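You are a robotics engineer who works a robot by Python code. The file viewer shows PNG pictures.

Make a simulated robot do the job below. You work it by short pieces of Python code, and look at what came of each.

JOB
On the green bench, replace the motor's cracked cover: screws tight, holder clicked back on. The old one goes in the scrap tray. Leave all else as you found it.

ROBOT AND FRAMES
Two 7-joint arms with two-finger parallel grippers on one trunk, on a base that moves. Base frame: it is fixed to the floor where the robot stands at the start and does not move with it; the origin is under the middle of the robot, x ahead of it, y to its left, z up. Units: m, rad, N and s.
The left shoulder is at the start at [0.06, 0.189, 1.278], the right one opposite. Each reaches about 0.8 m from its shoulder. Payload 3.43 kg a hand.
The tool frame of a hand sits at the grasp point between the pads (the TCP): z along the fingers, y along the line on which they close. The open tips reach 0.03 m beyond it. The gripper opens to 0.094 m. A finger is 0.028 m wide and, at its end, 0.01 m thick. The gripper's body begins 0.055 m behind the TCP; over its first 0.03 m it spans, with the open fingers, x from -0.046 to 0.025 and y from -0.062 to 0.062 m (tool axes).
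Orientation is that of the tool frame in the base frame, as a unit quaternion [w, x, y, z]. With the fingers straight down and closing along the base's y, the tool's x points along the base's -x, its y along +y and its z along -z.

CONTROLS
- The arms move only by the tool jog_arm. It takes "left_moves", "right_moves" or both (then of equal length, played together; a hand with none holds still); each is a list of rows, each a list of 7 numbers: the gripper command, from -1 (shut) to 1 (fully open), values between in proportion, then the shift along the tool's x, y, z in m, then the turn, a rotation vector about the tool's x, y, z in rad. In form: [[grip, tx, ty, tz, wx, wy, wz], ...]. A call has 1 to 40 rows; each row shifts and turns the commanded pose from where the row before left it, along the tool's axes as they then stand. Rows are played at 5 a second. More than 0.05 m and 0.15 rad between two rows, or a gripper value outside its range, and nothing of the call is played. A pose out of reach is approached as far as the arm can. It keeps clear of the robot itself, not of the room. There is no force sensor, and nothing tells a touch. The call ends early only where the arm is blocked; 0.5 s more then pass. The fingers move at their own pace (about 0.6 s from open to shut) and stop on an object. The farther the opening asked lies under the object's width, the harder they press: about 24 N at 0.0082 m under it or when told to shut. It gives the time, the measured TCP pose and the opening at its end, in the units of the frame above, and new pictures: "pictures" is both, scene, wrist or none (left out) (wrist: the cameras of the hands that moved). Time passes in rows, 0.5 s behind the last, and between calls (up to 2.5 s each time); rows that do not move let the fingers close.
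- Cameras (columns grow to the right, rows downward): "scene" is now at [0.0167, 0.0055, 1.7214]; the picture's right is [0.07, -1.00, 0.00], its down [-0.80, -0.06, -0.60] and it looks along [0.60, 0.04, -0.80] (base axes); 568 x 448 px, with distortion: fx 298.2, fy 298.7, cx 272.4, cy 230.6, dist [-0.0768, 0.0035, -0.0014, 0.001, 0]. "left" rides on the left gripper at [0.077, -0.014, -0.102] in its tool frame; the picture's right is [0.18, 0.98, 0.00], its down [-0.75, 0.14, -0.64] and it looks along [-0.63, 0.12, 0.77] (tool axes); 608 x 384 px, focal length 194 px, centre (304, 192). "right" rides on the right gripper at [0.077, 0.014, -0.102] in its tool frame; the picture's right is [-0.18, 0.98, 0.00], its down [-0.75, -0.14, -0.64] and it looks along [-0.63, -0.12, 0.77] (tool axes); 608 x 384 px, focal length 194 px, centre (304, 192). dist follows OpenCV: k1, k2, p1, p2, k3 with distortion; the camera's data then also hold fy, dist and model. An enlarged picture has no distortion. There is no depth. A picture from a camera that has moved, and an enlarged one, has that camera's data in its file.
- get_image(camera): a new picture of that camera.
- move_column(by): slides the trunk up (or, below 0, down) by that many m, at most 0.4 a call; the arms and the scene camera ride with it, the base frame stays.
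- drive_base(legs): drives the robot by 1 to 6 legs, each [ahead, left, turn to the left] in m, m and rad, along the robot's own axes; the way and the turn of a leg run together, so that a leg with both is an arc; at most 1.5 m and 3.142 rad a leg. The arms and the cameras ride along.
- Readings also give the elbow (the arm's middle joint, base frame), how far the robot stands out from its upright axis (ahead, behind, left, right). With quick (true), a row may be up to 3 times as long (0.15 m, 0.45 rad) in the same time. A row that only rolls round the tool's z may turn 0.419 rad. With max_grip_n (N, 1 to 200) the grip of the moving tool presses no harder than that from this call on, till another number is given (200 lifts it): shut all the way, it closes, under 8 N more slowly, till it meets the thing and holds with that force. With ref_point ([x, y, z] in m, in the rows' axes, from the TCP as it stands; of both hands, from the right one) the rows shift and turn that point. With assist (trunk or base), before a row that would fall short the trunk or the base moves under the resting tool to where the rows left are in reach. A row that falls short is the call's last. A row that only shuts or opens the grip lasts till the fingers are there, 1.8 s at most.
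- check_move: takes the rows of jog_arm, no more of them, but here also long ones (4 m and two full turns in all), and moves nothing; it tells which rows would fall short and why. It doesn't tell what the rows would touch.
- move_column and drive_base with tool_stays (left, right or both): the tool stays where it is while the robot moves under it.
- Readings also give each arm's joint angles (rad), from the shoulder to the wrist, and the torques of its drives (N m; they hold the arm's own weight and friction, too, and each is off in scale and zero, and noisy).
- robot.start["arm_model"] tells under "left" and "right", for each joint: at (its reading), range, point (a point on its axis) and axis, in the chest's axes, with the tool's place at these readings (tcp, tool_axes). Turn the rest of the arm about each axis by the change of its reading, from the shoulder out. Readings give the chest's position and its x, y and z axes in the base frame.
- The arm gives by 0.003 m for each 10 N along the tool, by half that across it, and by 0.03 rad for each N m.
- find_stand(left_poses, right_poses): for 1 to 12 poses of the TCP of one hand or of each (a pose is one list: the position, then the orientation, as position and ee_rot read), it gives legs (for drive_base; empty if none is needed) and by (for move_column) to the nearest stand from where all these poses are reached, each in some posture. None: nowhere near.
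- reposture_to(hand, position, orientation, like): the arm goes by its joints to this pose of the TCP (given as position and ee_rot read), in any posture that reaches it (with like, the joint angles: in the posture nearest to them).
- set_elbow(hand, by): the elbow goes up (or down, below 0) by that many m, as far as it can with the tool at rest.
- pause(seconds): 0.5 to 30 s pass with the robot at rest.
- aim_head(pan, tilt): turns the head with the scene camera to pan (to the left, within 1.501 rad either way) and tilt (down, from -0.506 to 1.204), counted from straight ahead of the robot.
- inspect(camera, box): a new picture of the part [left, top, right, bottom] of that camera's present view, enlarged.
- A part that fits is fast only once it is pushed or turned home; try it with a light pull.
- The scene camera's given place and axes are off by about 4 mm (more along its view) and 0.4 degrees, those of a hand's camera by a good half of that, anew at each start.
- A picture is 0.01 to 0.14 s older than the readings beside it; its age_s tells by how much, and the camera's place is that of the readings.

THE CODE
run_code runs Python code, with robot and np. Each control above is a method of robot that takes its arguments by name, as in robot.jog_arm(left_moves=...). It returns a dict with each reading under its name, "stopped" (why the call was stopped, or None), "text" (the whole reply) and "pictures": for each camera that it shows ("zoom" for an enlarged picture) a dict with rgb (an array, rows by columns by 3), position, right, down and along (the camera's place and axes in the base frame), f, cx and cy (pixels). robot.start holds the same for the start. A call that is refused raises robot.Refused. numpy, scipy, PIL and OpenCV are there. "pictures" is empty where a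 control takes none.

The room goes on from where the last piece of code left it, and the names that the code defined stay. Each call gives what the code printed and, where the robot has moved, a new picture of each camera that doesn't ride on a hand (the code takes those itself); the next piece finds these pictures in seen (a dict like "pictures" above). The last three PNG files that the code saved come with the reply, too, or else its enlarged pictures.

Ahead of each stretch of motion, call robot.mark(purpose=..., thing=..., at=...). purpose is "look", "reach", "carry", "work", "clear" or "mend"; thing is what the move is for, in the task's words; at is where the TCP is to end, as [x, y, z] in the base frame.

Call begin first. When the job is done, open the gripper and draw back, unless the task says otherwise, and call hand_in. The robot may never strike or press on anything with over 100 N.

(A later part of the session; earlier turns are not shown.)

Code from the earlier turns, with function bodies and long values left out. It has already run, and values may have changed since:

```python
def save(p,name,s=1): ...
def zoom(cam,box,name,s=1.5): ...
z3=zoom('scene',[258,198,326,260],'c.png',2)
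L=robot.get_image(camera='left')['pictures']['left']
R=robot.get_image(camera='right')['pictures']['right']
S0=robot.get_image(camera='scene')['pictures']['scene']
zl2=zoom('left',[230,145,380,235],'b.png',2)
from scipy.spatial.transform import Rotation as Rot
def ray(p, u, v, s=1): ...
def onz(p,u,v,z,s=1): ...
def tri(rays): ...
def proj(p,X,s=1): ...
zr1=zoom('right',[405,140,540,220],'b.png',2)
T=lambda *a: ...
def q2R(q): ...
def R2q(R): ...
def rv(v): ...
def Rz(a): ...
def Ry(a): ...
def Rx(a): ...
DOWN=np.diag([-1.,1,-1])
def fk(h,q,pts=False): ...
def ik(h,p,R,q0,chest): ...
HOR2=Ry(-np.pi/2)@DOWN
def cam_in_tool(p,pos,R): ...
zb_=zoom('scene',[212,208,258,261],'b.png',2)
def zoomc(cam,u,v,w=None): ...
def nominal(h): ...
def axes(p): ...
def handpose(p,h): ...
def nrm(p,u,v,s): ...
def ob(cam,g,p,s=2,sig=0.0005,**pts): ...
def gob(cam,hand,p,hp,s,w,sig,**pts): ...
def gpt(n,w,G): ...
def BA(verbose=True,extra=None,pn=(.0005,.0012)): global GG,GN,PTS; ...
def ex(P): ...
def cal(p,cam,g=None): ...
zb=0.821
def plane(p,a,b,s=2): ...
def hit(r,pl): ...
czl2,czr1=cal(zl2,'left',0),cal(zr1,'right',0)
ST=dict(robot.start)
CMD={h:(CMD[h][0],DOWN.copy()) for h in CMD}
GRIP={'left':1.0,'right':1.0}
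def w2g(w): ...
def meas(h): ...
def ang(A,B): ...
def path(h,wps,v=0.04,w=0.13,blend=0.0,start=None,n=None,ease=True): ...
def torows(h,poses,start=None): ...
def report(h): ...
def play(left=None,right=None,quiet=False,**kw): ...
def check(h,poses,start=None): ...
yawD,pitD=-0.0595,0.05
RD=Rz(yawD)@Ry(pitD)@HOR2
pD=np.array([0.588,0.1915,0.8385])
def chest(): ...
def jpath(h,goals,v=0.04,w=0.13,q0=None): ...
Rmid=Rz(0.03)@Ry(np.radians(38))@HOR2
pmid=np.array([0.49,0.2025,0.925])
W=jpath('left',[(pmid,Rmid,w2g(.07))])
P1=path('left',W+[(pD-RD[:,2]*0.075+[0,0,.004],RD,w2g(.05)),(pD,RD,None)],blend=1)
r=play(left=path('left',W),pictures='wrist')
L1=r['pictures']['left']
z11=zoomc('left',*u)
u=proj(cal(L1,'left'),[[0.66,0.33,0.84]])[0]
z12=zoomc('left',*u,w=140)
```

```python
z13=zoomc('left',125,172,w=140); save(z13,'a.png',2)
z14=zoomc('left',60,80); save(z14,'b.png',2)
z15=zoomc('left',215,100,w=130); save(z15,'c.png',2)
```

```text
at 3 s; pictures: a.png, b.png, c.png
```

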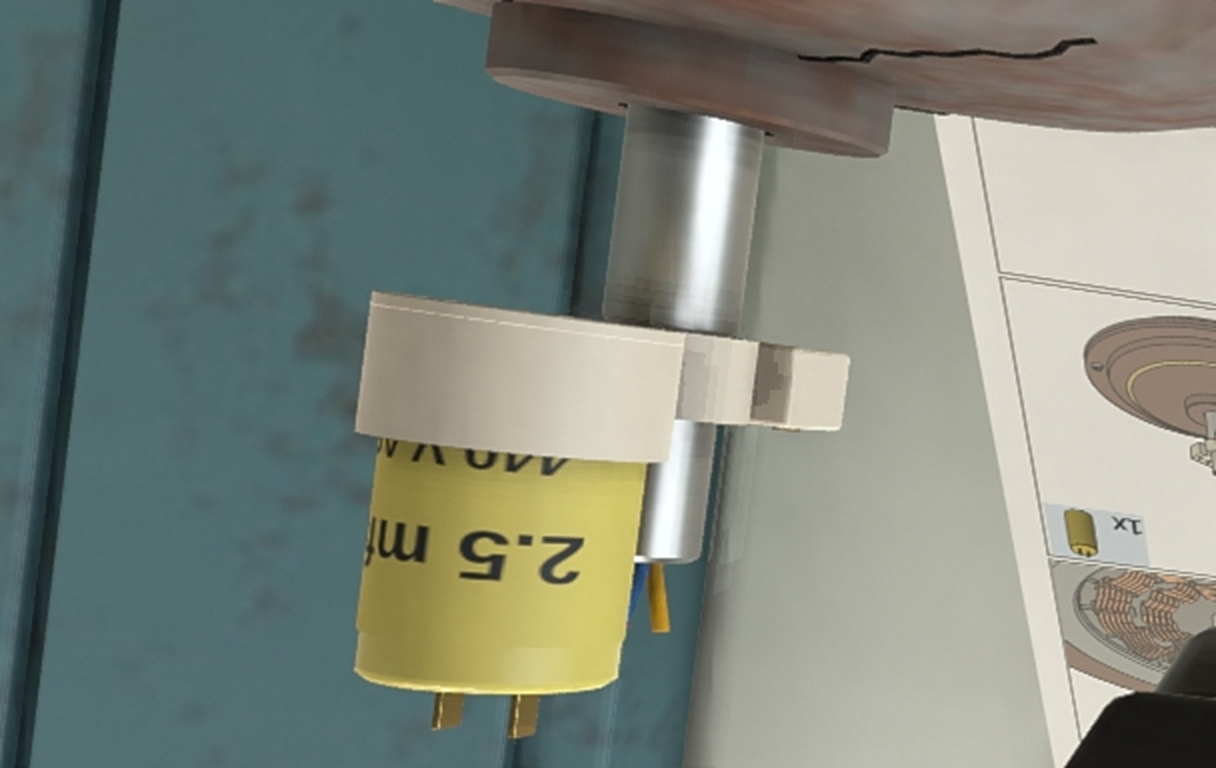

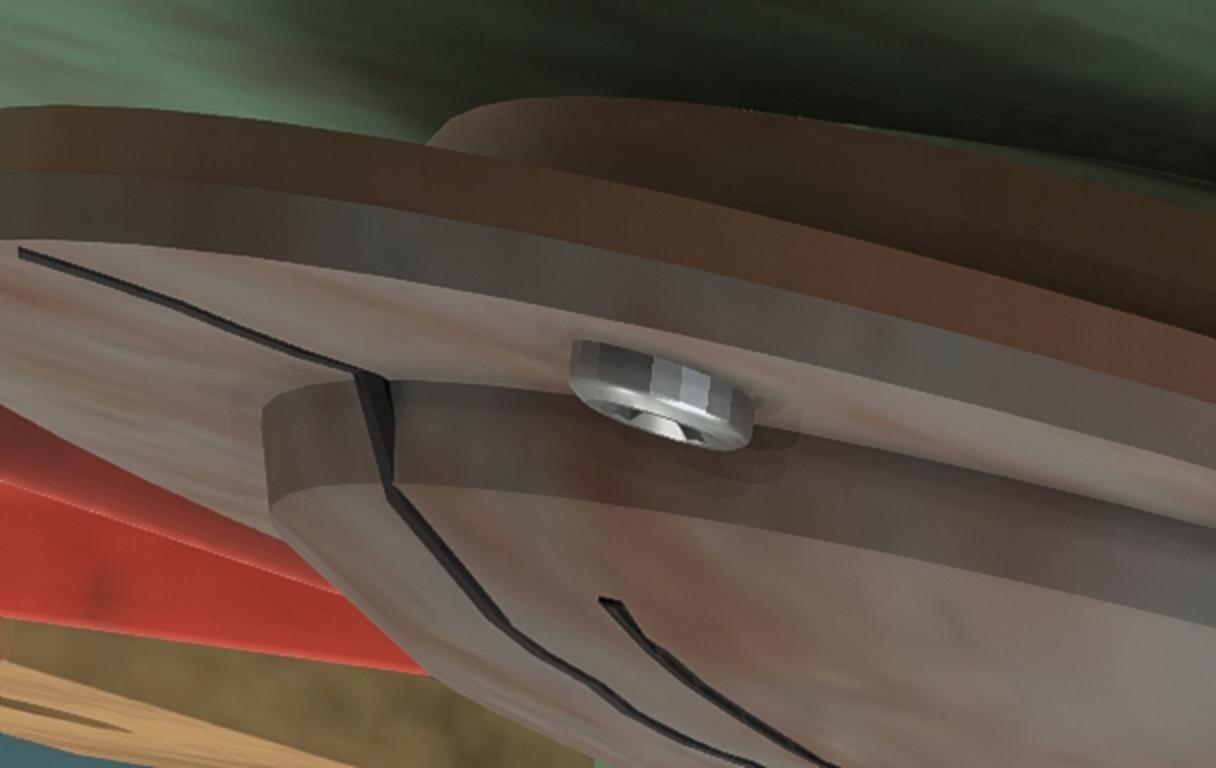

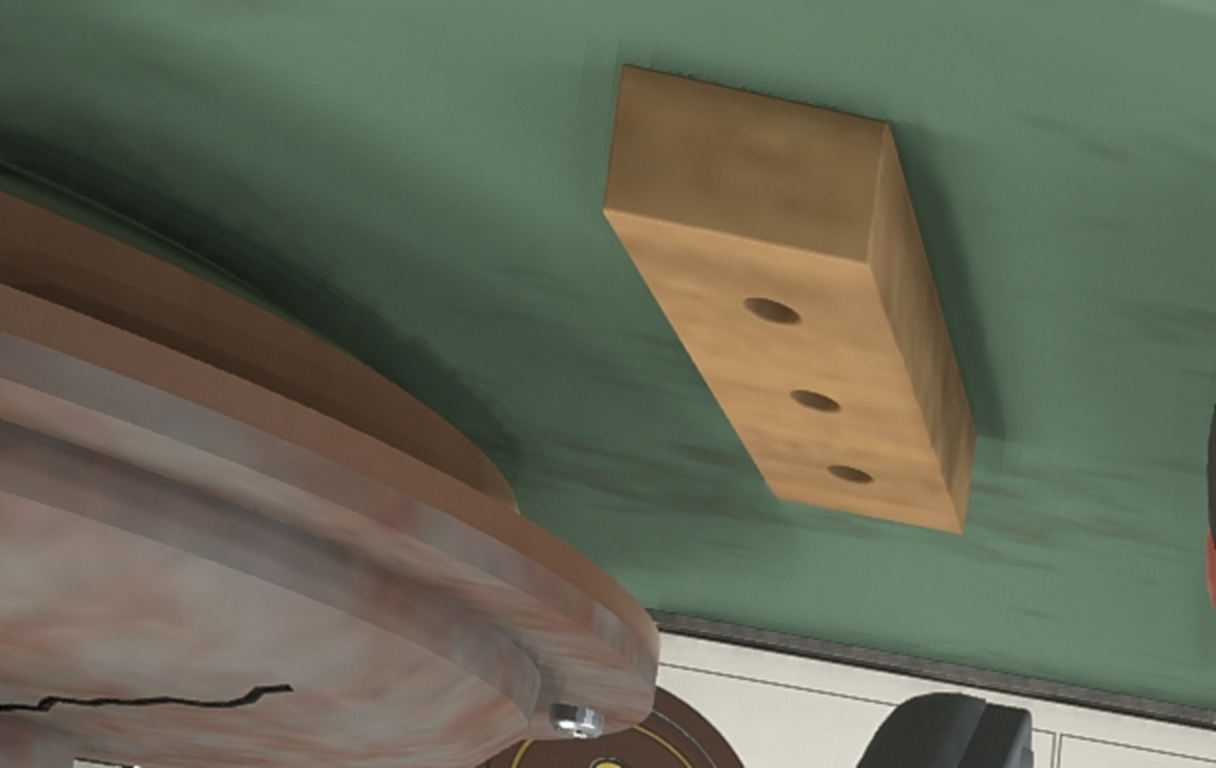

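```python
ob('left',1,z11,h1=(90,218),h2=(145,334),h3=(189,427),bt=(214,160),bt2=(332,502),dh=(862,484),nh1=(1100,613),tip=(676,724))
ob('left',1,z15,bb=(888,122),br=(603,210),brb=(624,65),s2=(577,733),c3e=(291,688),sig=.001)
ob('left',1,z12,nh2=(1180,251),sig=.001)
ob('left',1,z14,ce=(19,251),c2a=(608,600),s1=(655,425),sig=.0015)
ob('left',1,z13,pinR=(445,728),pinL=(520,736),c3e=(1095,41),c3s=(799,58),wy=(660,631),sig=.001)
ob('scene',0,z3,pinL=(584,173),c3e=(290,473),c3s=(489,423),s2=(254,273),wy=(593,120),sig=.0007)
ob('scene',0,zb_,tip=(674,94),br=(892,785),brb=(894,823))
BA(extra=ex)
```

```text
scene [ 0.6188 -1.2609  2.7413  2.0737 -2.1976 -2.4076] sd [1.7 1.7 2.  2.5 2.3 2. ]
left [-2.3272  0.9664 -0.6092  1.1183  1.7366  4.8198] sd [0.2 0.5 0.7 1.7 1.3 0.8]
right [ 2.9214 -0.4789  0.5158 -2.3336  4.0726  1.9864] sd [0.2 0.5 0.7 1.8 1.3 0.9]
G [ 0.014   0.0012  0.0297  0.0246  0.0218  0.0398 -0.0652]
rms 0.3937269266423954 grip 0.5952401427902787
bb [0.5711 0.1369 0.8219] [0.9 0.5 0.8]
br [0.5713 0.1092 0.8373] [1.1 0.5 0.9]
brb [0.5715 0.1093 0.8217] [1.2 0.5 0.9]
bt [0.571  0.1369 0.8371] [0.9 0.5 0.8]
bt2 [0.6546 0.1376 0.8372] [1.  0.5 0.8]
c2a [ 0.5946 -0.0404  0.8755] [0.9 0.6 0.8]
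c2b [ 0.6265 -0.0379  0.8856] [1.1 0.6 1. ]
c3e [0.648  0.0492 0.8793] [1.3 0.7 0.8]
c3s [0.6604 0.0012 0.8876] [1.2 0.7 0.8]
ce [ 0.5772 -0.0632  0.8616] [0.9 0.6 0.8]
ct [ 0.6509 -0.033   0.8875] [1.1 0.6 1. ]
dh [0.5718 0.1954 0.853 ] [0.9 0.5 0.8]
h1 [0.5879 0.1232 0.8372] [0.9 0.5 0.8]
h2 [0.613  0.1233 0.8372] [1.  0.5 0.8]
h3 [0.6379 0.1235 0.8372] [1.  0.5 0.8]
nh1 [0.6731 0.2362 0.8264] [1.1 0.6 0.9]
nh2 [0.5877 0.3809 0.8264] [1.  0.9 0.9]
nhub [0.6715 0.3331 0.8638] [1.5 1.1 1.4]
pinL [ 0.6477 -0.0168  0.9964] [1.1 0.7 0.8]
pinR [ 0.6477 -0.0268  0.9964] [1.1 0.7 0.7]
s1 [ 0.5768 -0.0217  0.8655] [0.9 0.6 0.8]
s2 [0.7221 0.0639 0.8654] [1.5 0.7 0.9]
tip [0.7608 0.1818 0.8291] [1.6 0.6 1. ]
wy [ 0.6761 -0.0182  0.983 ] [1.1 0.7 0.8]
at 3 s; pictures: none, as the robot has not moved
```

```python
zb=0.8218
c11=cal(z11,'left',1); plx=(np.array([0.572,0,0]),np.array([1.,0,0]))
print([hit(ray(c11,*uv,2),plx) for uv in [(673,290),(1042,310),(850,101),(860,484)]])
cL1=cal(L1,'left',1); print('edge',onz(cL1,300,38,zb,2),onz(cL1,700,143,zb,2),onz(cL1,1125,248,zb,2))
pD=np.array([0.587,0.1921,0.8392]); RD=Rz(-0.058)@Ry(0.048)@HOR2
pre=pD-RD[:,2]*0.068
r=play(left=path('left',[(pre+[-0.005,0,0.012],RD,w2g(.054)),(pre,RD,w2g(.052))],blend=0.7),pictures='wrist')
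L2=r['pictures']['left']; save(L2,'a.png',2); print(handpose(L2,'left'))
Rn=robot.get_image(camera='right')['pictures']['right']; save(Rn,'b.png',2)
zr3=zoomc('right',*proj(cal(Rn,'right'),[[0.55,0.19,0.835]])[0]); save(zr3,'c.png',2)
```

```text
[array([0.572 , 0.1766, 0.8395]), array([0.572 , 0.2094, 0.8344]), array([0.572 , 0.1897, 0.8198]), array([0.572 , 0.1953, 0.8529])]
edge [0.5269 0.0745 0.8218] [0.5306 0.2335 0.8218] [0.5309 0.4769 0.8218]
left pos [0.5157 0.1967 0.8416] err mm [-3.5  0.7 -0.9] rot err mrad [-1.5 -1.3 -1.4] w 0.0519 q [0.08, 1.656, 0.733, 0.841, -0.14, -1.614, -0.01] tq [-0.71, -17.37, -3.57, -2.06, -0.12, -0.69, -0.09]
t 5.4 chest [0.001, 0.0004, 1.2773]
(array([0.5172, 0.197 , 0.8411]), array([[-0.0491,  0.0576,  0.9971],
       [ 0.0011,  0.9983, -0.0577],
       [-0.9988, -0.0018, -0.0491]]))
at 5 s; pictures: scene, a.png, b.png, c.png
```

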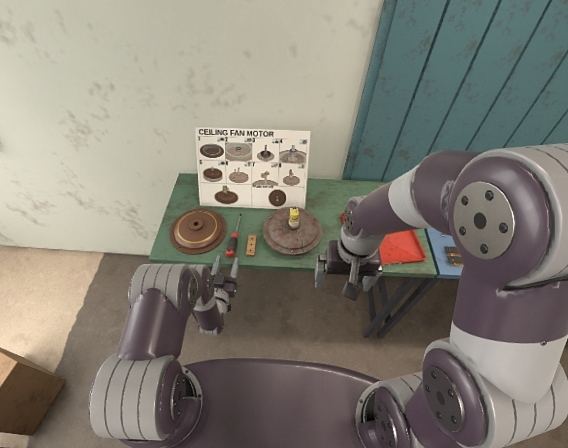

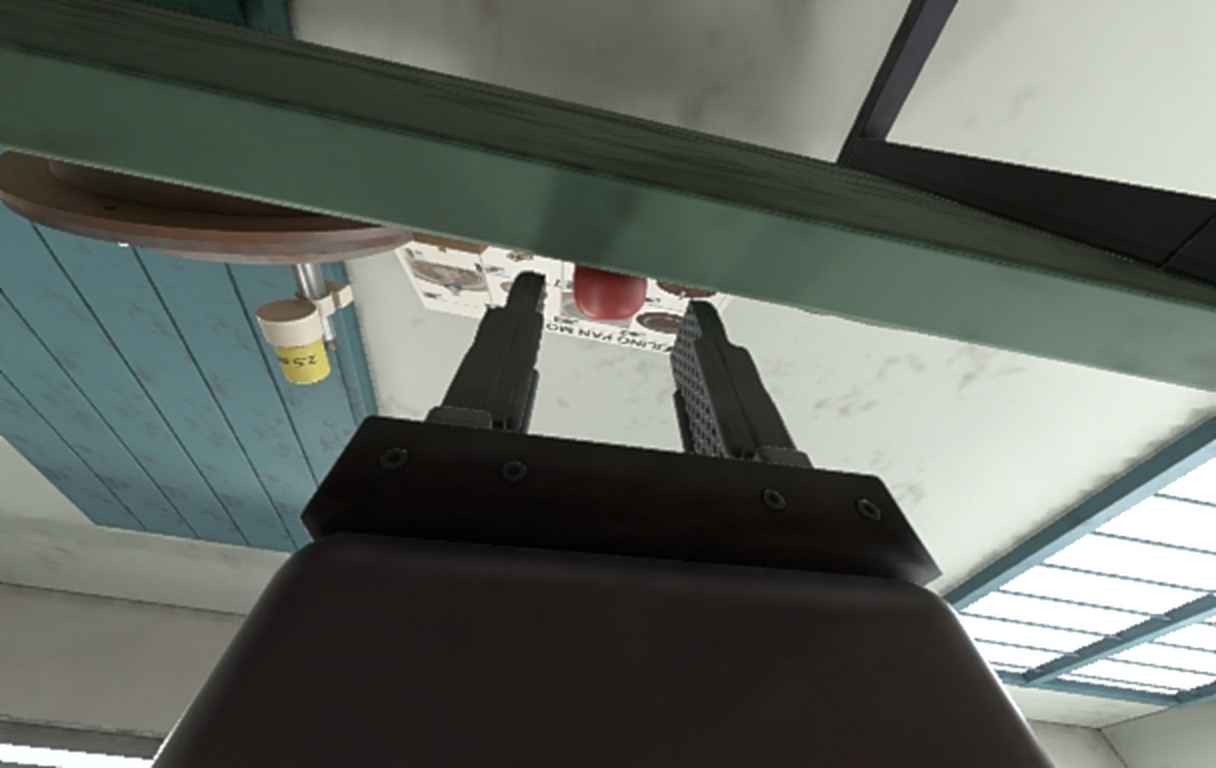

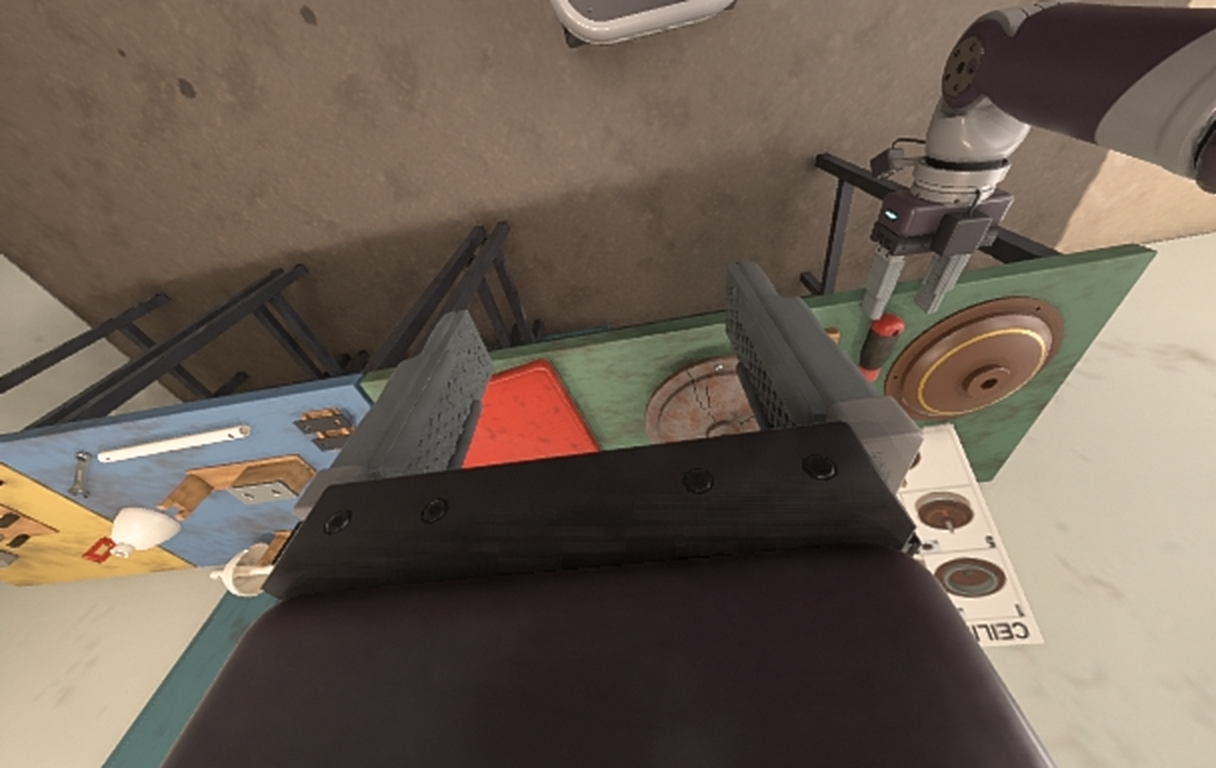

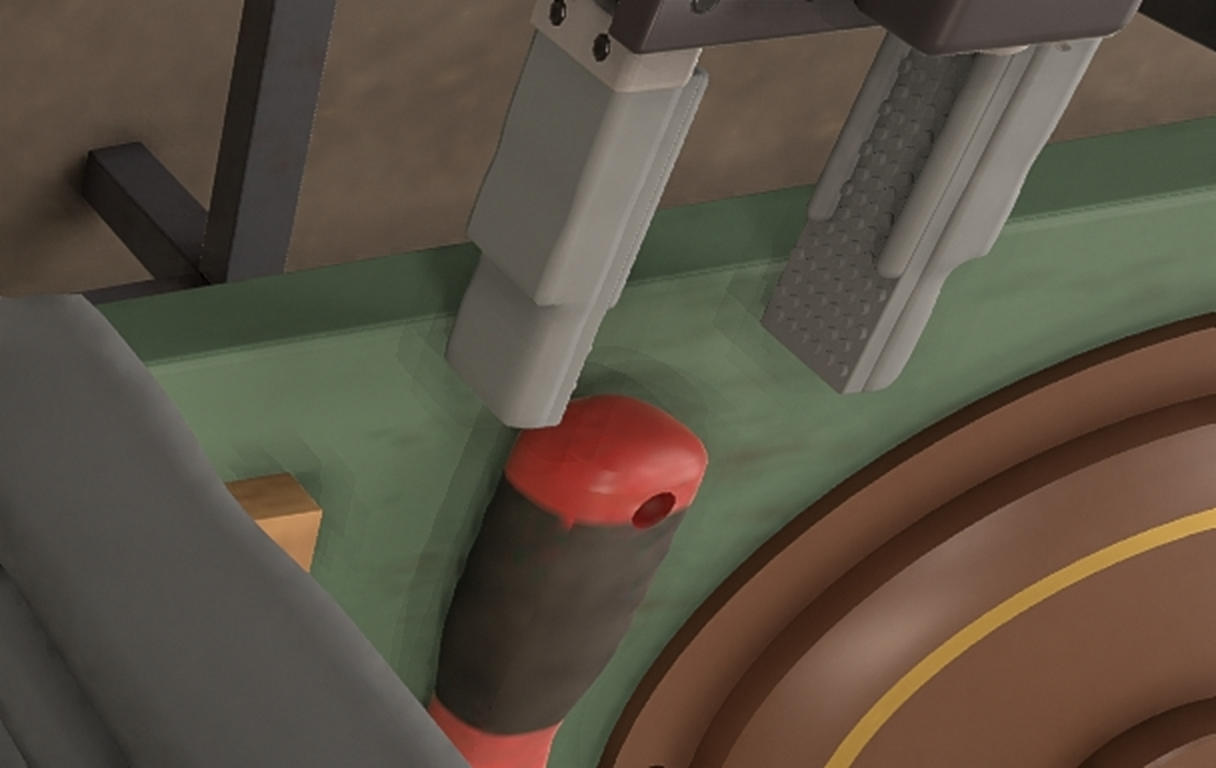

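```python
z21=zoomc('left',305,135,w=130); save(z21,'a.png',2)
zs2=zoomc('scene',228,258); save(zs2,'b.png',2)
save(dict(rgb=L1['rgb'][20:130,230:400]),'c.png',7)
```

```text
at 5 s; pictures: a.png, b.png, c.png
```

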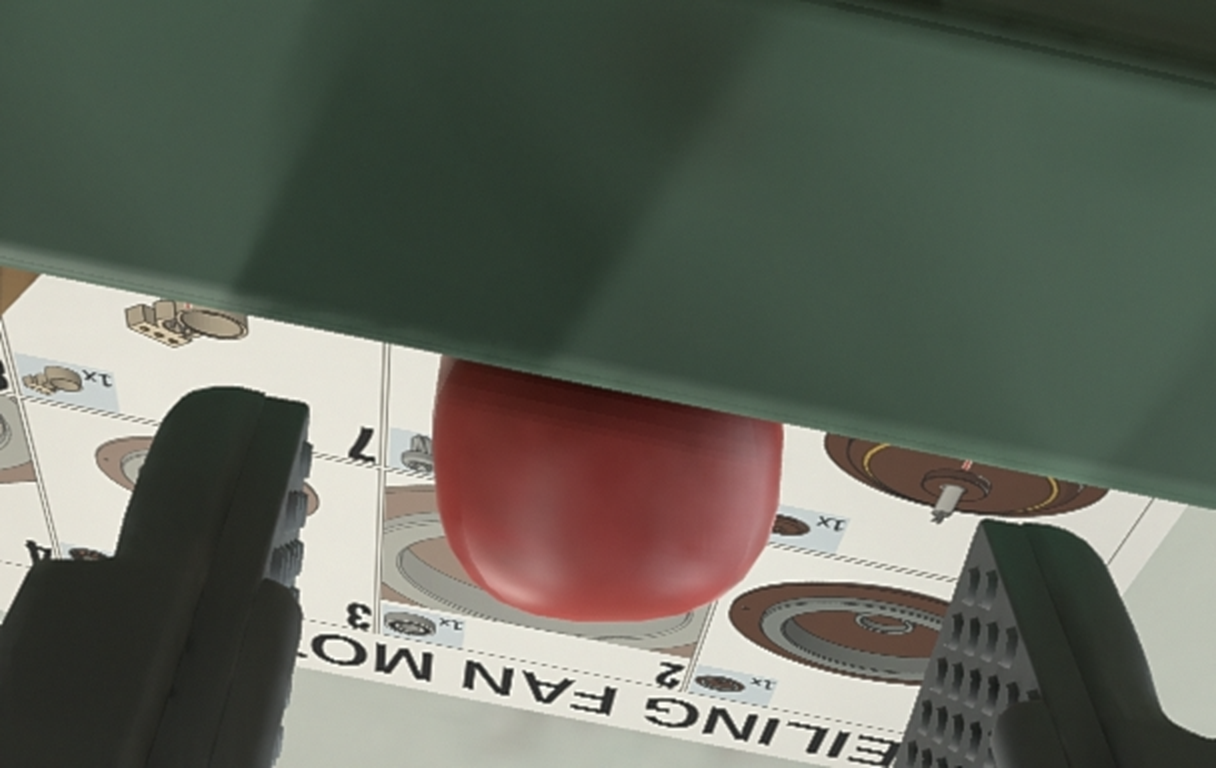

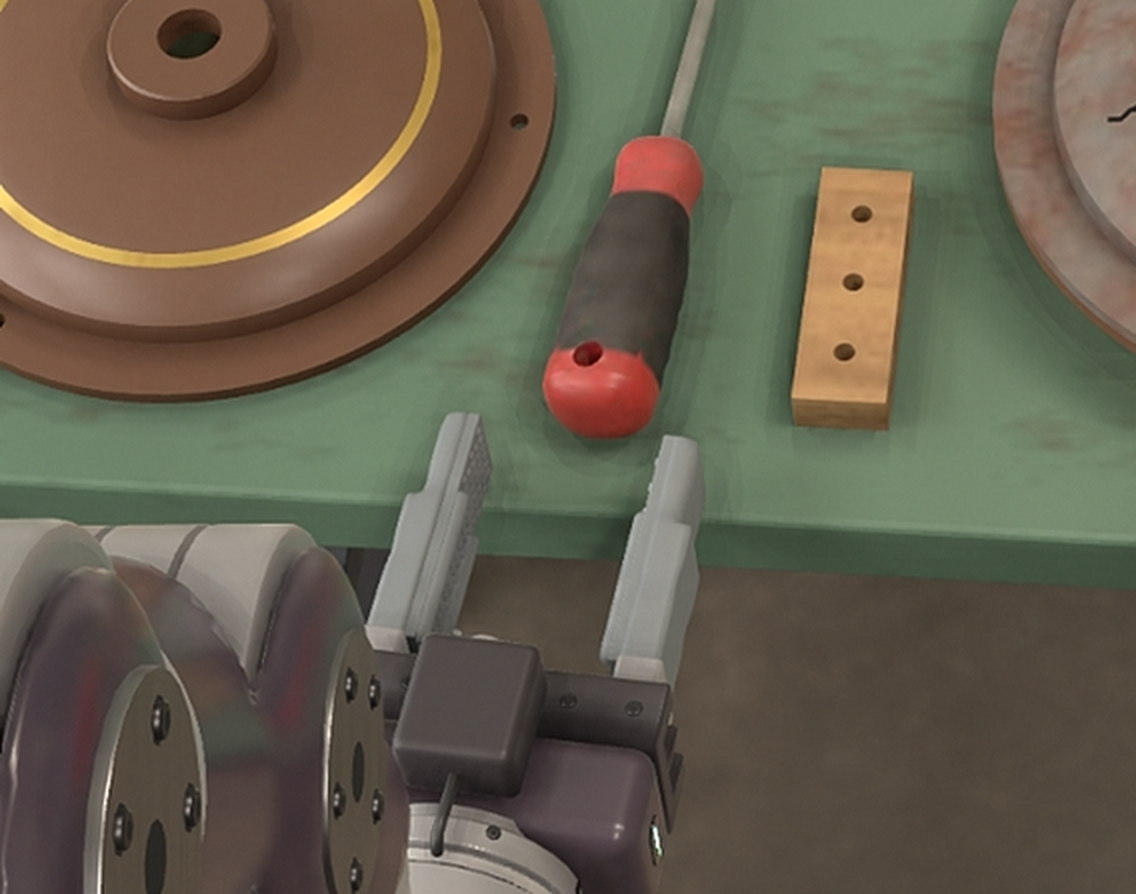

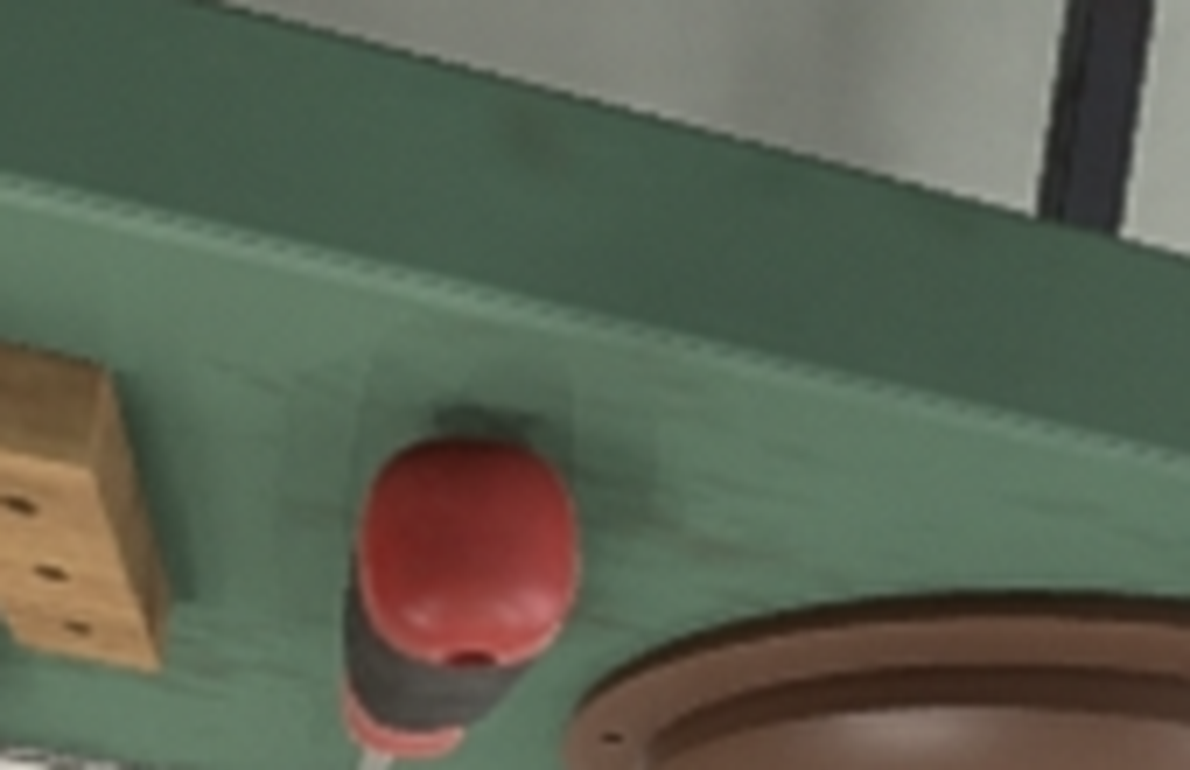

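```python
c21=cal(z21,'left'); cs2=cal(zs2,'scene',0)
A=plane(c21,(40,272),(1190,502)); B=plane(cs2,(100,485),(1100,538))
o,d1=ray(cL1,230+(100+.5)/7-.5,20+(198+.5)/7-.5); _,d2=ray(cL1,230+(1100+.5)/7-.5,20+(440+.5)/7-.5); n=np.cross(d1,d2); C=(o,n/np.linalg.norm(n))
for y in (0.14,0.25):
  for P,Q in ((A,B),(A,C)):
    print(np.linalg.solve(np.array([P[1],Q[1],[0,1,0]]),[P[1]@P[0],Q[1]@Q[0],y]))
print(onz(cs2,100,485,zb,2),onz(cs2,1100,538,zb,2))
print('handle sides',[hit(ray(c21,*uv,2),plx) for uv in [(434,440),(783,450)]])
```

```text
[0.5404 0.14   0.8182]
[0.5399 0.14   0.818 ]
[0.5393 0.25   0.818 ]
[0.5395 0.25   0.818 ]
[0.5362 0.3374 0.8218] [0.5394 0.0439 0.8218]
handle sides [array([0.572 , 0.1764, 0.8383]), array([0.572 , 0.2085, 0.8327])]
at 5 s; pictures: none, as the robot has not moved
```

```python
pD=np.array([0.5885,0.1911,0.8398])
P=path('left',[(pD,RD,None)],v=0.025)
P+=[(pD,RD,P[-1][2]),(pD,RD,-1.0)]
r=play(left=P,pictures='wrist')
print(handpose(r['pictures']['left'],'left'))
zs3=zoomc('scene',230,245); save(zs3,'a.png',2)
zr3=zoomc('right',*proj(cal(Rn,'right'),[[0.58,0.19,0.835]])[0]); save(zr3,'b.png',2)
```

```text
left pos [0.587  0.191  0.8391] err mm [-1.5 -0.1 -0.7] rot err mrad [-1.4 -1.3  1.4] w 0.0333 q [0.044, 1.777, 0.538, 0.682, -0.105, -1.381, 0.017] tq [-0.49, -19.52, -4.58, -2.67, -0.08, -0.68, -0.06]
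t 7.4 chest [0.0013, 0.0003, 1.2773]
(array([0.5883, 0.191 , 0.8386]), array([[-0.0469,  0.0595,  0.9971],
       [ 0.0002,  0.9982, -0.0596],
       [-0.9989, -0.0026, -0.0468]]))
at 7 s; pictures: scene, a.png, b.png
```

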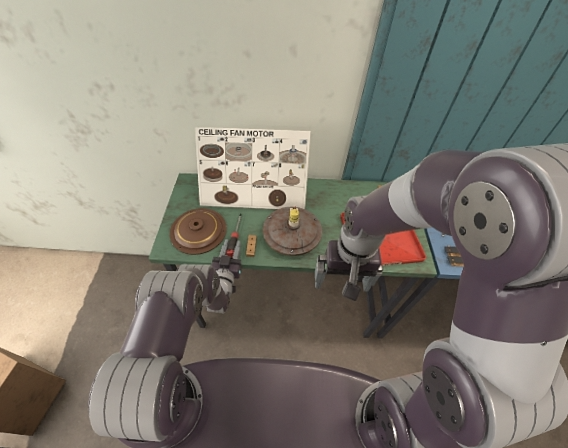

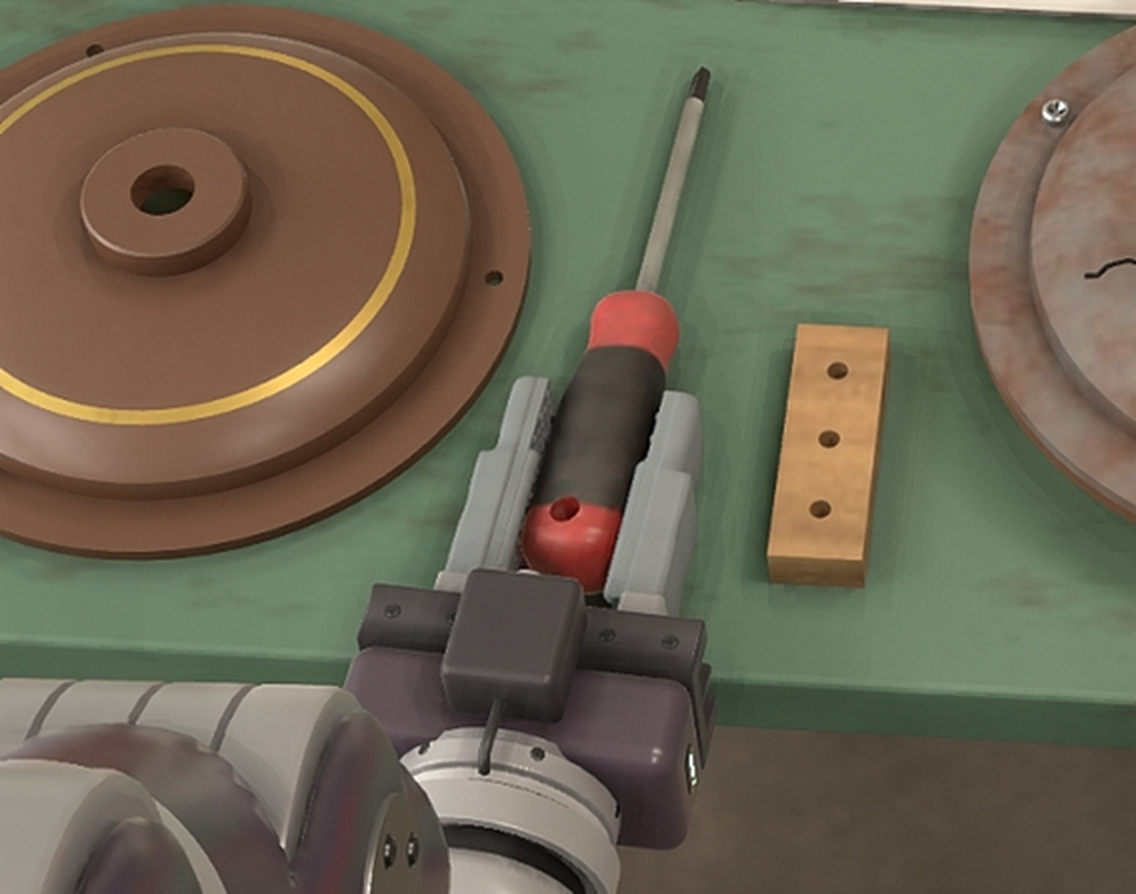

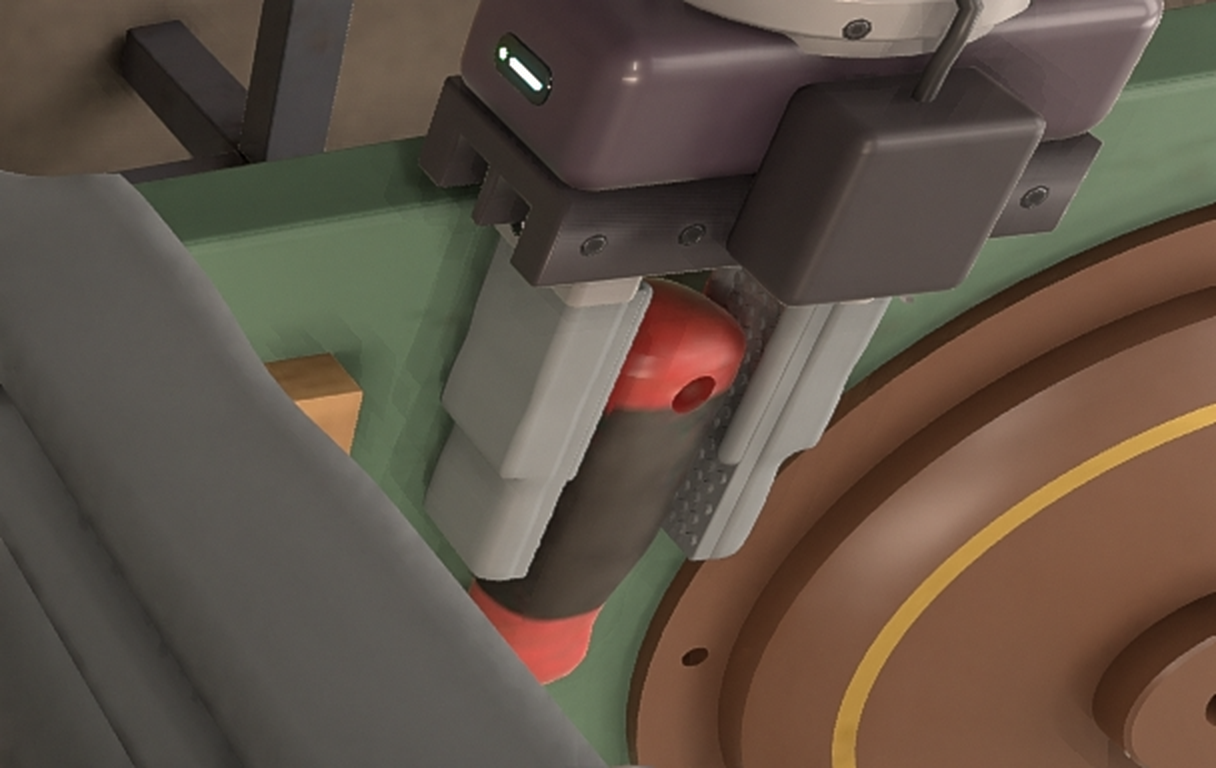

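```python
pD_cmd=pD.copy()
def margin(h,p,Rr,base,cz):
    ch=np.array([base[0],base[1],cz]); best=None
    q,e=ik(h,np.array(p),Rr,np.array([0,0.6,0.5,1.4,0,0.4,0]),ch); return q,e
tg={'s1':('left',[.577,-.022,1.04]),'s2':('left',[.722,.064,1.07]),'s3':('left',[.724,-.104,1.07]),'h1':('left',[.588,.123,1.01]),'hold':('right',[.65,-.022,1.04]),'covup':('right',[.675,-.021,1.07]),'tray':('right',[.68,-.37,.9]),'new':('right',[.6715,.333,.88])}
for base,cz in [((.27,0),1.277),((.27,0),1.35),((.27,-.04),1.33),((.28,.2),1.33)]:
    print(base,cz)
    for n,(h,p) in tg.items():
        q,e=margin(h,p,DOWN,base,cz); print('  ',n,q.round(2),round(e,3))
cS0=cal(S0,'scene',0); cL0=cal(L,'left',0)
print('tray',[onz(cL0,u,v,zb+0.02,2) for u,v in [(72,235),(225,420),(28,423)]],[onz(cS0,u,v,zb+0.02,2) for u,v in [(850,518),(684,428)]])
```

```text
(0.27, 0) 1.277
   s1 [-0.7   0.33  0.64  1.83  0.    0.34  0.7 ] 0.0
   s2 [-0.31  0.5   0.5   1.53  0.    0.62  0.31] 0.0
   s3 [-0.64  0.77  0.34  1.19  0.    0.84  0.64] 0.0
   h1 [-0.25  0.29  0.76  1.97  0.    0.12  0.24] 0.0
   hold [-0.48  0.42  0.6   1.69  0.    0.43  0.48] 0.0
   covup [-0.45  0.42  0.53  1.64  0.    0.55  0.45] 0.0
   tray [ 0.48  0.89  0.62  1.34 -0.    0.29 -0.47] 0.0
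   new [-0.99  1.82 -0.22  0.48  0.    0.95  0.99] 0.518
(0.27, 0) 1.35
   s1 [-0.7   0.53  0.72  1.7   0.01  0.19  0.7 ] 0.0
   s2 [-0.31  0.66  0.55  1.45  0.    0.48  0.31] 0.0
   s3 [-0.64  0.92  0.37  1.13  0.    0.71  0.64] 0.0
   h1 [-0.25  0.53  0.84  1.81 -0.01 -0.03  0.26] 0.0
   hold [-0.48  0.61  0.66  1.58  0.    0.29  0.48] 0.0
   covup [-0.45  0.58  0.6   1.55  0.    0.4   0.45] 0.0
   tray [ 0.48  1.14  0.58  1.17 -0.    0.25 -0.47] 0.0
   new [-0.99  1.99 -0.22  0.34  0.    0.9   0.99] 0.726
(0.27, -0.04) 1.33
   s1 [-0.6   0.42  0.74  1.82  0.01  0.16  0.6 ] 0.0
   s2 [-0.21  0.58  0.56  1.52  0.    0.48  0.21] 0.0
   s3 [-0.57  0.79  0.42  1.26  0.    0.67  0.57] 0.0
   h1 [-0.1   0.45  0.83  1.88 -0.01 -0.02  0.11] 0.0
   hold [-0.57  0.6   0.61  1.55  0.    0.38  0.57] 0.0
   covup [-0.54  0.59  0.55  1.51  0.    0.49  0.54] 0.0
   tray [ 0.38  1.03  0.64  1.27 -0.    0.2  -0.38] 0.0
   new [-1.02  1.95 -0.22  0.34  0.    0.91  1.02] 0.927
(0.28, 0.2) 1.33
   s1 [-1.04  0.88  0.42  1.2   0.    0.64  1.04] 0.0
   s2 [-0.7   0.92  0.34  1.11  0.    0.78  0.7 ] 0.0
   s3 [-0.91  1.45 -0.22  0.85  0.    0.95  0.91] 0.457
   h1 [-0.82  0.64  0.67  1.56  0.    0.28  0.81] 0.0
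   hold [ 0.1   0.44  0.73  1.78 -0.    0.19 -0.1 ] 0.0
   covup [ 0.09  0.42  0.66  1.75 -0.    0.32 -0.09] 0.0
   tray [ 0.84  1.49  0.2   0.76 -0.    0.69 -0.84] 0.0
   new [-0.77  1.35  0.38  0.94  0.    0.49  0.77] 0.0
tray [array([ 0.5435, -0.2417,  0.8418]), array([ 0.7763, -0.2094,  0.8418]), array([ 0.8272, -0.4607,  0.8418])] [array([ 0.5918, -0.4889,  0.8418]), array([ 0.7769, -0.2088,  0.8418])]
at 7 s; pictures: none, as the robot has not moved
```

```python
TIP=np.array([0.002,0,0.174])
up=pD+[-0.012,0,0.045]
park=np.array([0.385,0.26,1.085]); Rpark=Rz(0.2)@DOWN
old=dict(CMD); oq=list(ST['left_joint angles'])
q_up,_=ik('left',up,RD,np.array(oq),chest())
CMD['left']=(up,RD); W=jpath('left',[(park,Rpark,None)],q0=q_up); CMD.update(old)
P=path('left',[(pD+[-0.002,0,0.012],RD,None),(up,RD,None)]+W,blend=0.6)
for p,Q,g in P: print(p,p+Q@TIP)
check('left',P)
```

```text
q [ 0.2154  0.3681  0.3624  1.9817 -0.      0.4306 -0.0154] 0.0001
[0.5845 0.1911 0.8573] [0.7579 0.181  0.8469]
[0.5821 0.1943 0.8842] [0.7552 0.1852 0.8687]
[0.5964 0.2043 0.8919] [0.7663 0.1995 0.8548]
[0.6061 0.2152 0.8998] [0.7701 0.2145 0.8417]
[0.6096 0.2259 0.9098] [0.765  0.2292 0.8316]
[0.6061 0.2361 0.9221] [0.7504 0.2427 0.825 ]
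[0.596  0.2452 0.9366] [0.7269 0.2545 0.8223]
[0.5802 0.2531 0.9531] [0.6955 0.2643 0.8232]
[0.5582 0.2593 0.9717] [0.6561 0.2714 0.8283]
[0.5308 0.2636 0.9921] [0.6099 0.2753 0.8375]
[0.4999 0.2659 1.0134] [0.5593 0.2763 0.8502]
[0.4675 0.2659 1.0344] [0.5086 0.274  0.8655]
[0.4347 0.2645 1.0549] [0.458  0.2695 0.8825]
[0.4016 0.2615 1.075 ] [0.408  0.263  0.9011]
[0.385 0.26  1.085] [0.383  0.2596 0.911 ]
every row is in reach
at 7 s; pictures: scene
```

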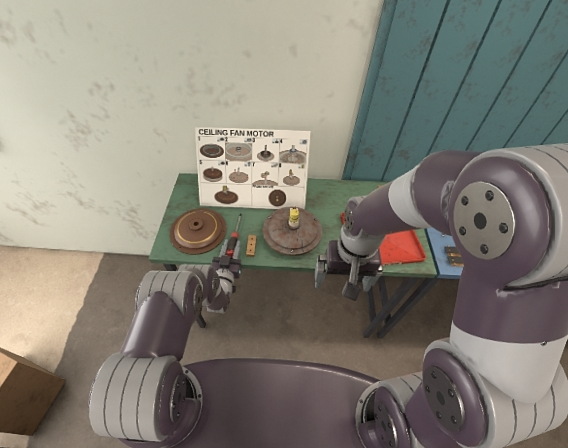

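```python
sh=np.array([0.0595,0.189,0])
def inplane(yaw,rad,ztip,pitch):
    Q=Rz(yaw)@Ry(pitch)@HOR2; tip=sh+Rz(yaw)@np.array([rad,0,ztip]); return (tip-Q@TIP,Q,None)
W=[(pD+[-0.002,0,0.012],RD,None),(pD+[-0.008,0,0.05],RD,None)]
for t in np.linspace(0,1,9)[1:]:
    W.append(inplane(0.215*t,0.69+(0.335-0.69)*t,0.885+0.03*np.sin(t*np.pi/2),0.048+(np.pi/2-0.048)*t))
P=path('left',W,blend=0.6)
for p,Q,g in P: print(p,p+Q@TIP)
check('left',P)
```

```text
[0.5857 0.1911 0.8571] [0.7591 0.181  0.8467]
[0.5756 0.1925 0.8911] [0.7489 0.1832 0.8788]
[0.5521 0.198  0.9181] [0.7233 0.1973 0.8867]
[0.528  0.2046 0.943 ] [0.6943 0.2102 0.892 ]
[0.5066 0.2116 0.9665] [0.6653 0.2196 0.8956]
[0.4876 0.218  0.9886] [0.6363 0.2281 0.8989]
[0.4705 0.2241 1.0093] [0.607  0.2357 0.902 ]
[0.4554 0.2297 1.0281] [0.5777 0.2422 0.9049]
[0.4422 0.235  1.0446] [0.5483 0.2477 0.9073]
[0.4303 0.2401 1.0589] [0.5188 0.2523 0.9096]
[0.4198 0.245  1.0705] [0.4894 0.2558 0.9114]
[0.4103 0.2498 1.0792] [0.46   0.2583 0.9127]
[0.4014 0.2544 1.0851] [0.4307 0.2599 0.9137]
[0.3929 0.2587 1.0879] [0.4014 0.2604 0.9141]
[0.3887 0.2609 1.089 ] [0.3868 0.2605 0.915 ]
every row is in reach
at 7 s; pictures: scene
```

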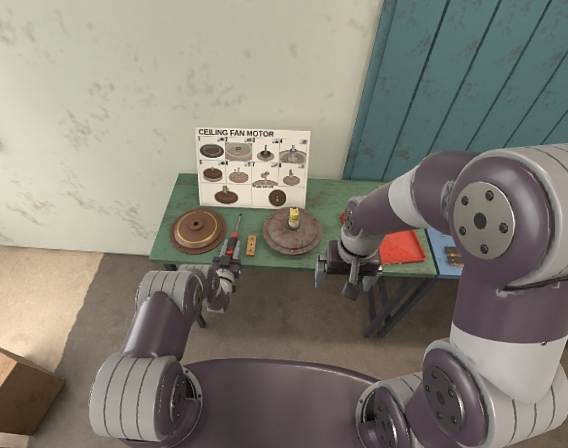

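```python
zs_new=zoomc('scene',200,230); save(zs_new,'c.png',2)
robot.mark(purpose='carry',thing='screwdriver',at=list(P[-1][0]))
r=play(left=P,pictures='wrist')
L3=r['pictures']['left']; save(L3,'a.png',2)
p,Q=meas('left'); u=proj(cal(L3,'left'),[p+Q@np.array([0,0,0.14])])[0]
z31=zoomc('left',*u); save(z31,'b.png',2)
```

```text
left pos [0.387  0.2612 1.0896] err mm [-1.7  0.3  0.6] rot err mrad [-4.2  1.6 -2.5] w 0.0333 q [0.218, 0.367, 0.344, 1.991, 0.005, 0.438, -0.01] tq [-0.48, -14.97, -6.47, -3.24, -0.25, 0.16, -0.06]
t 10.8 chest [0.002, 0.001, 1.2785]
at 11 s; pictures: scene, c.png, a.png, b.png
```

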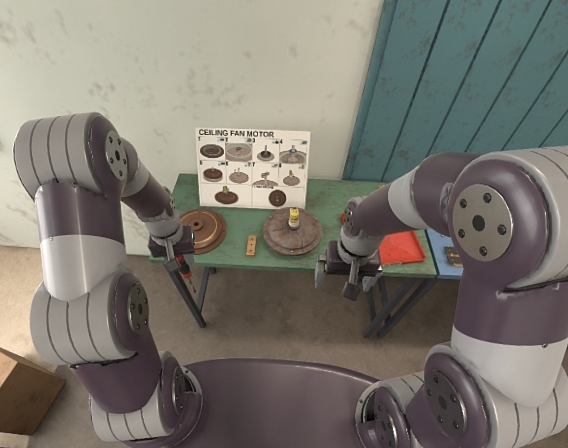

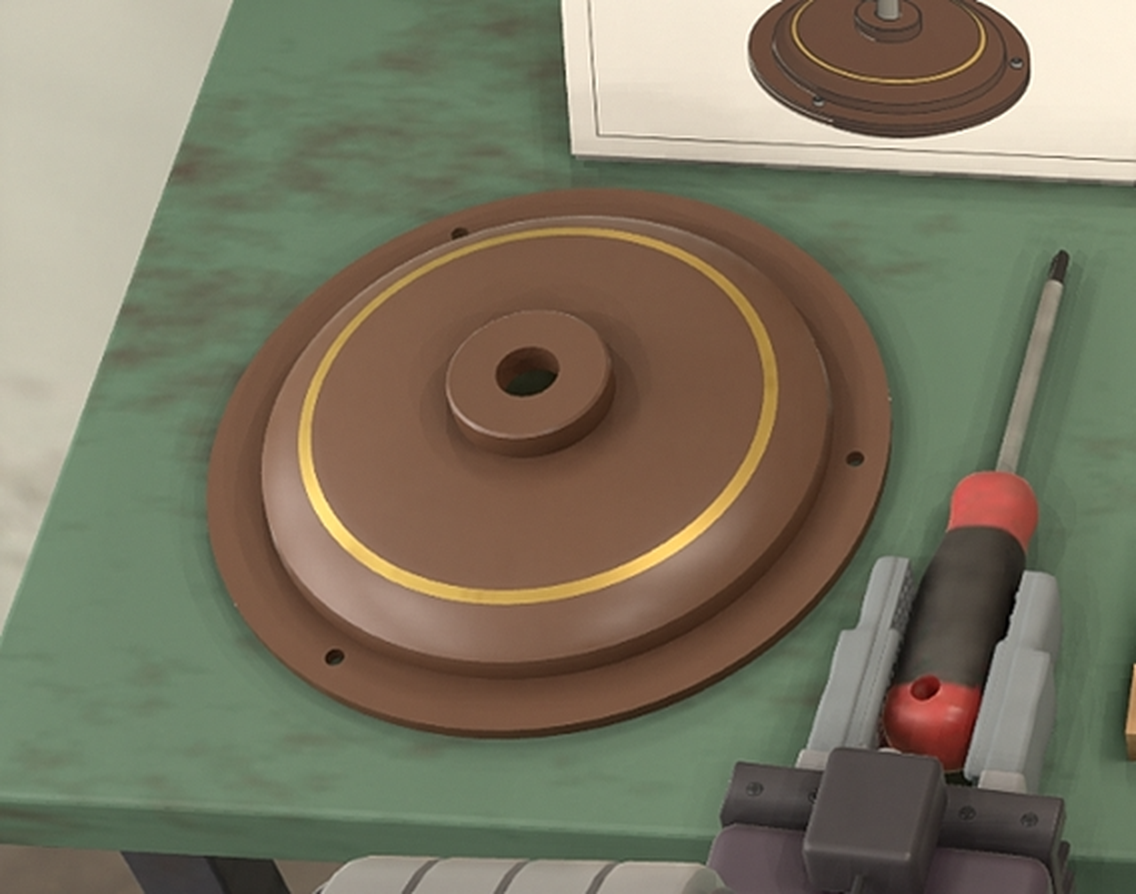

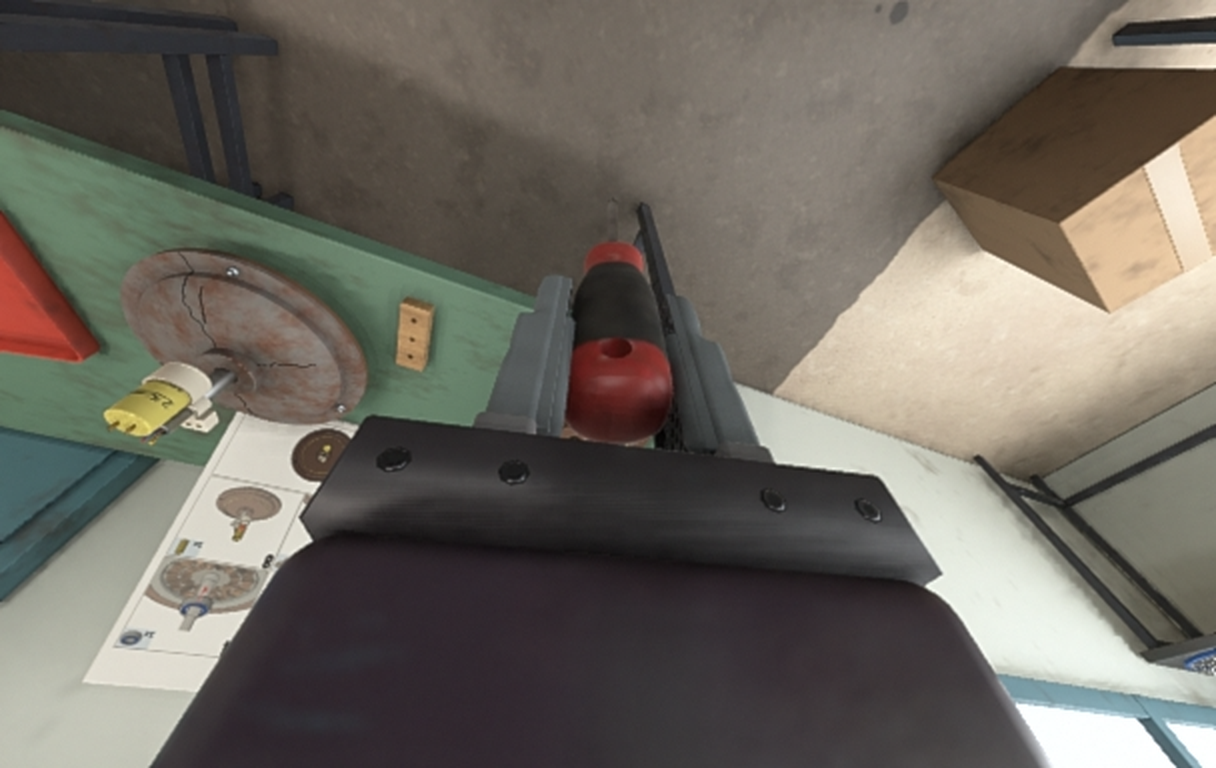

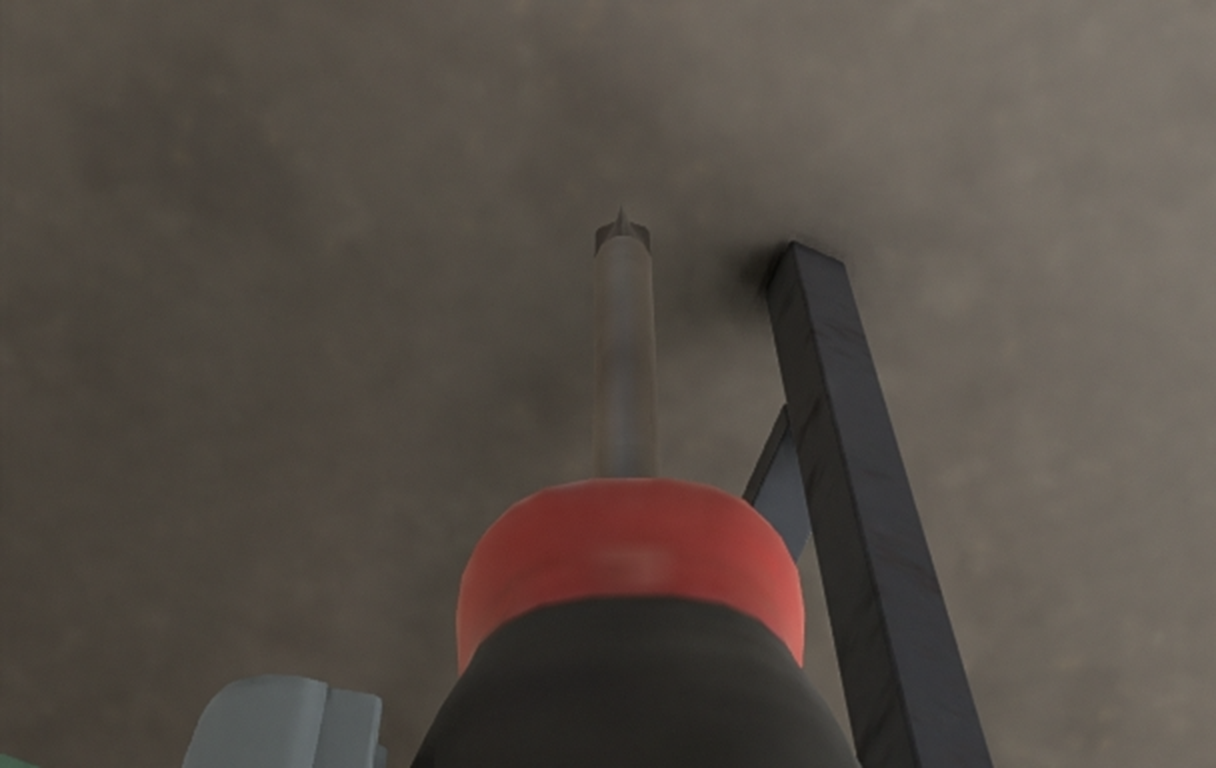

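```python
p,Q=meas('left'); tipw=p+Q@TIP
Rn=robot.get_image(camera='right')['pictures']['right']
z32=zoomc('right',*proj(cal(Rn,'right'),[p+Q@np.array([0,0,0.11])])[0]); save(z32,'a.png',2)
z33=zoomc('scene',*proj(cal(seen['scene'],'scene'),[p+Q@np.array([0,0,0.1])])[0]); save(z33,'b.png',2)
z34=zoomc('left',90,198); save(z34,'c.png',2)
z35=zoomc('left',130,160,w=150); z36=zoomc('left',190,182)
```

```text
at 11 s; pictures: a.png, b.png, c.png
```

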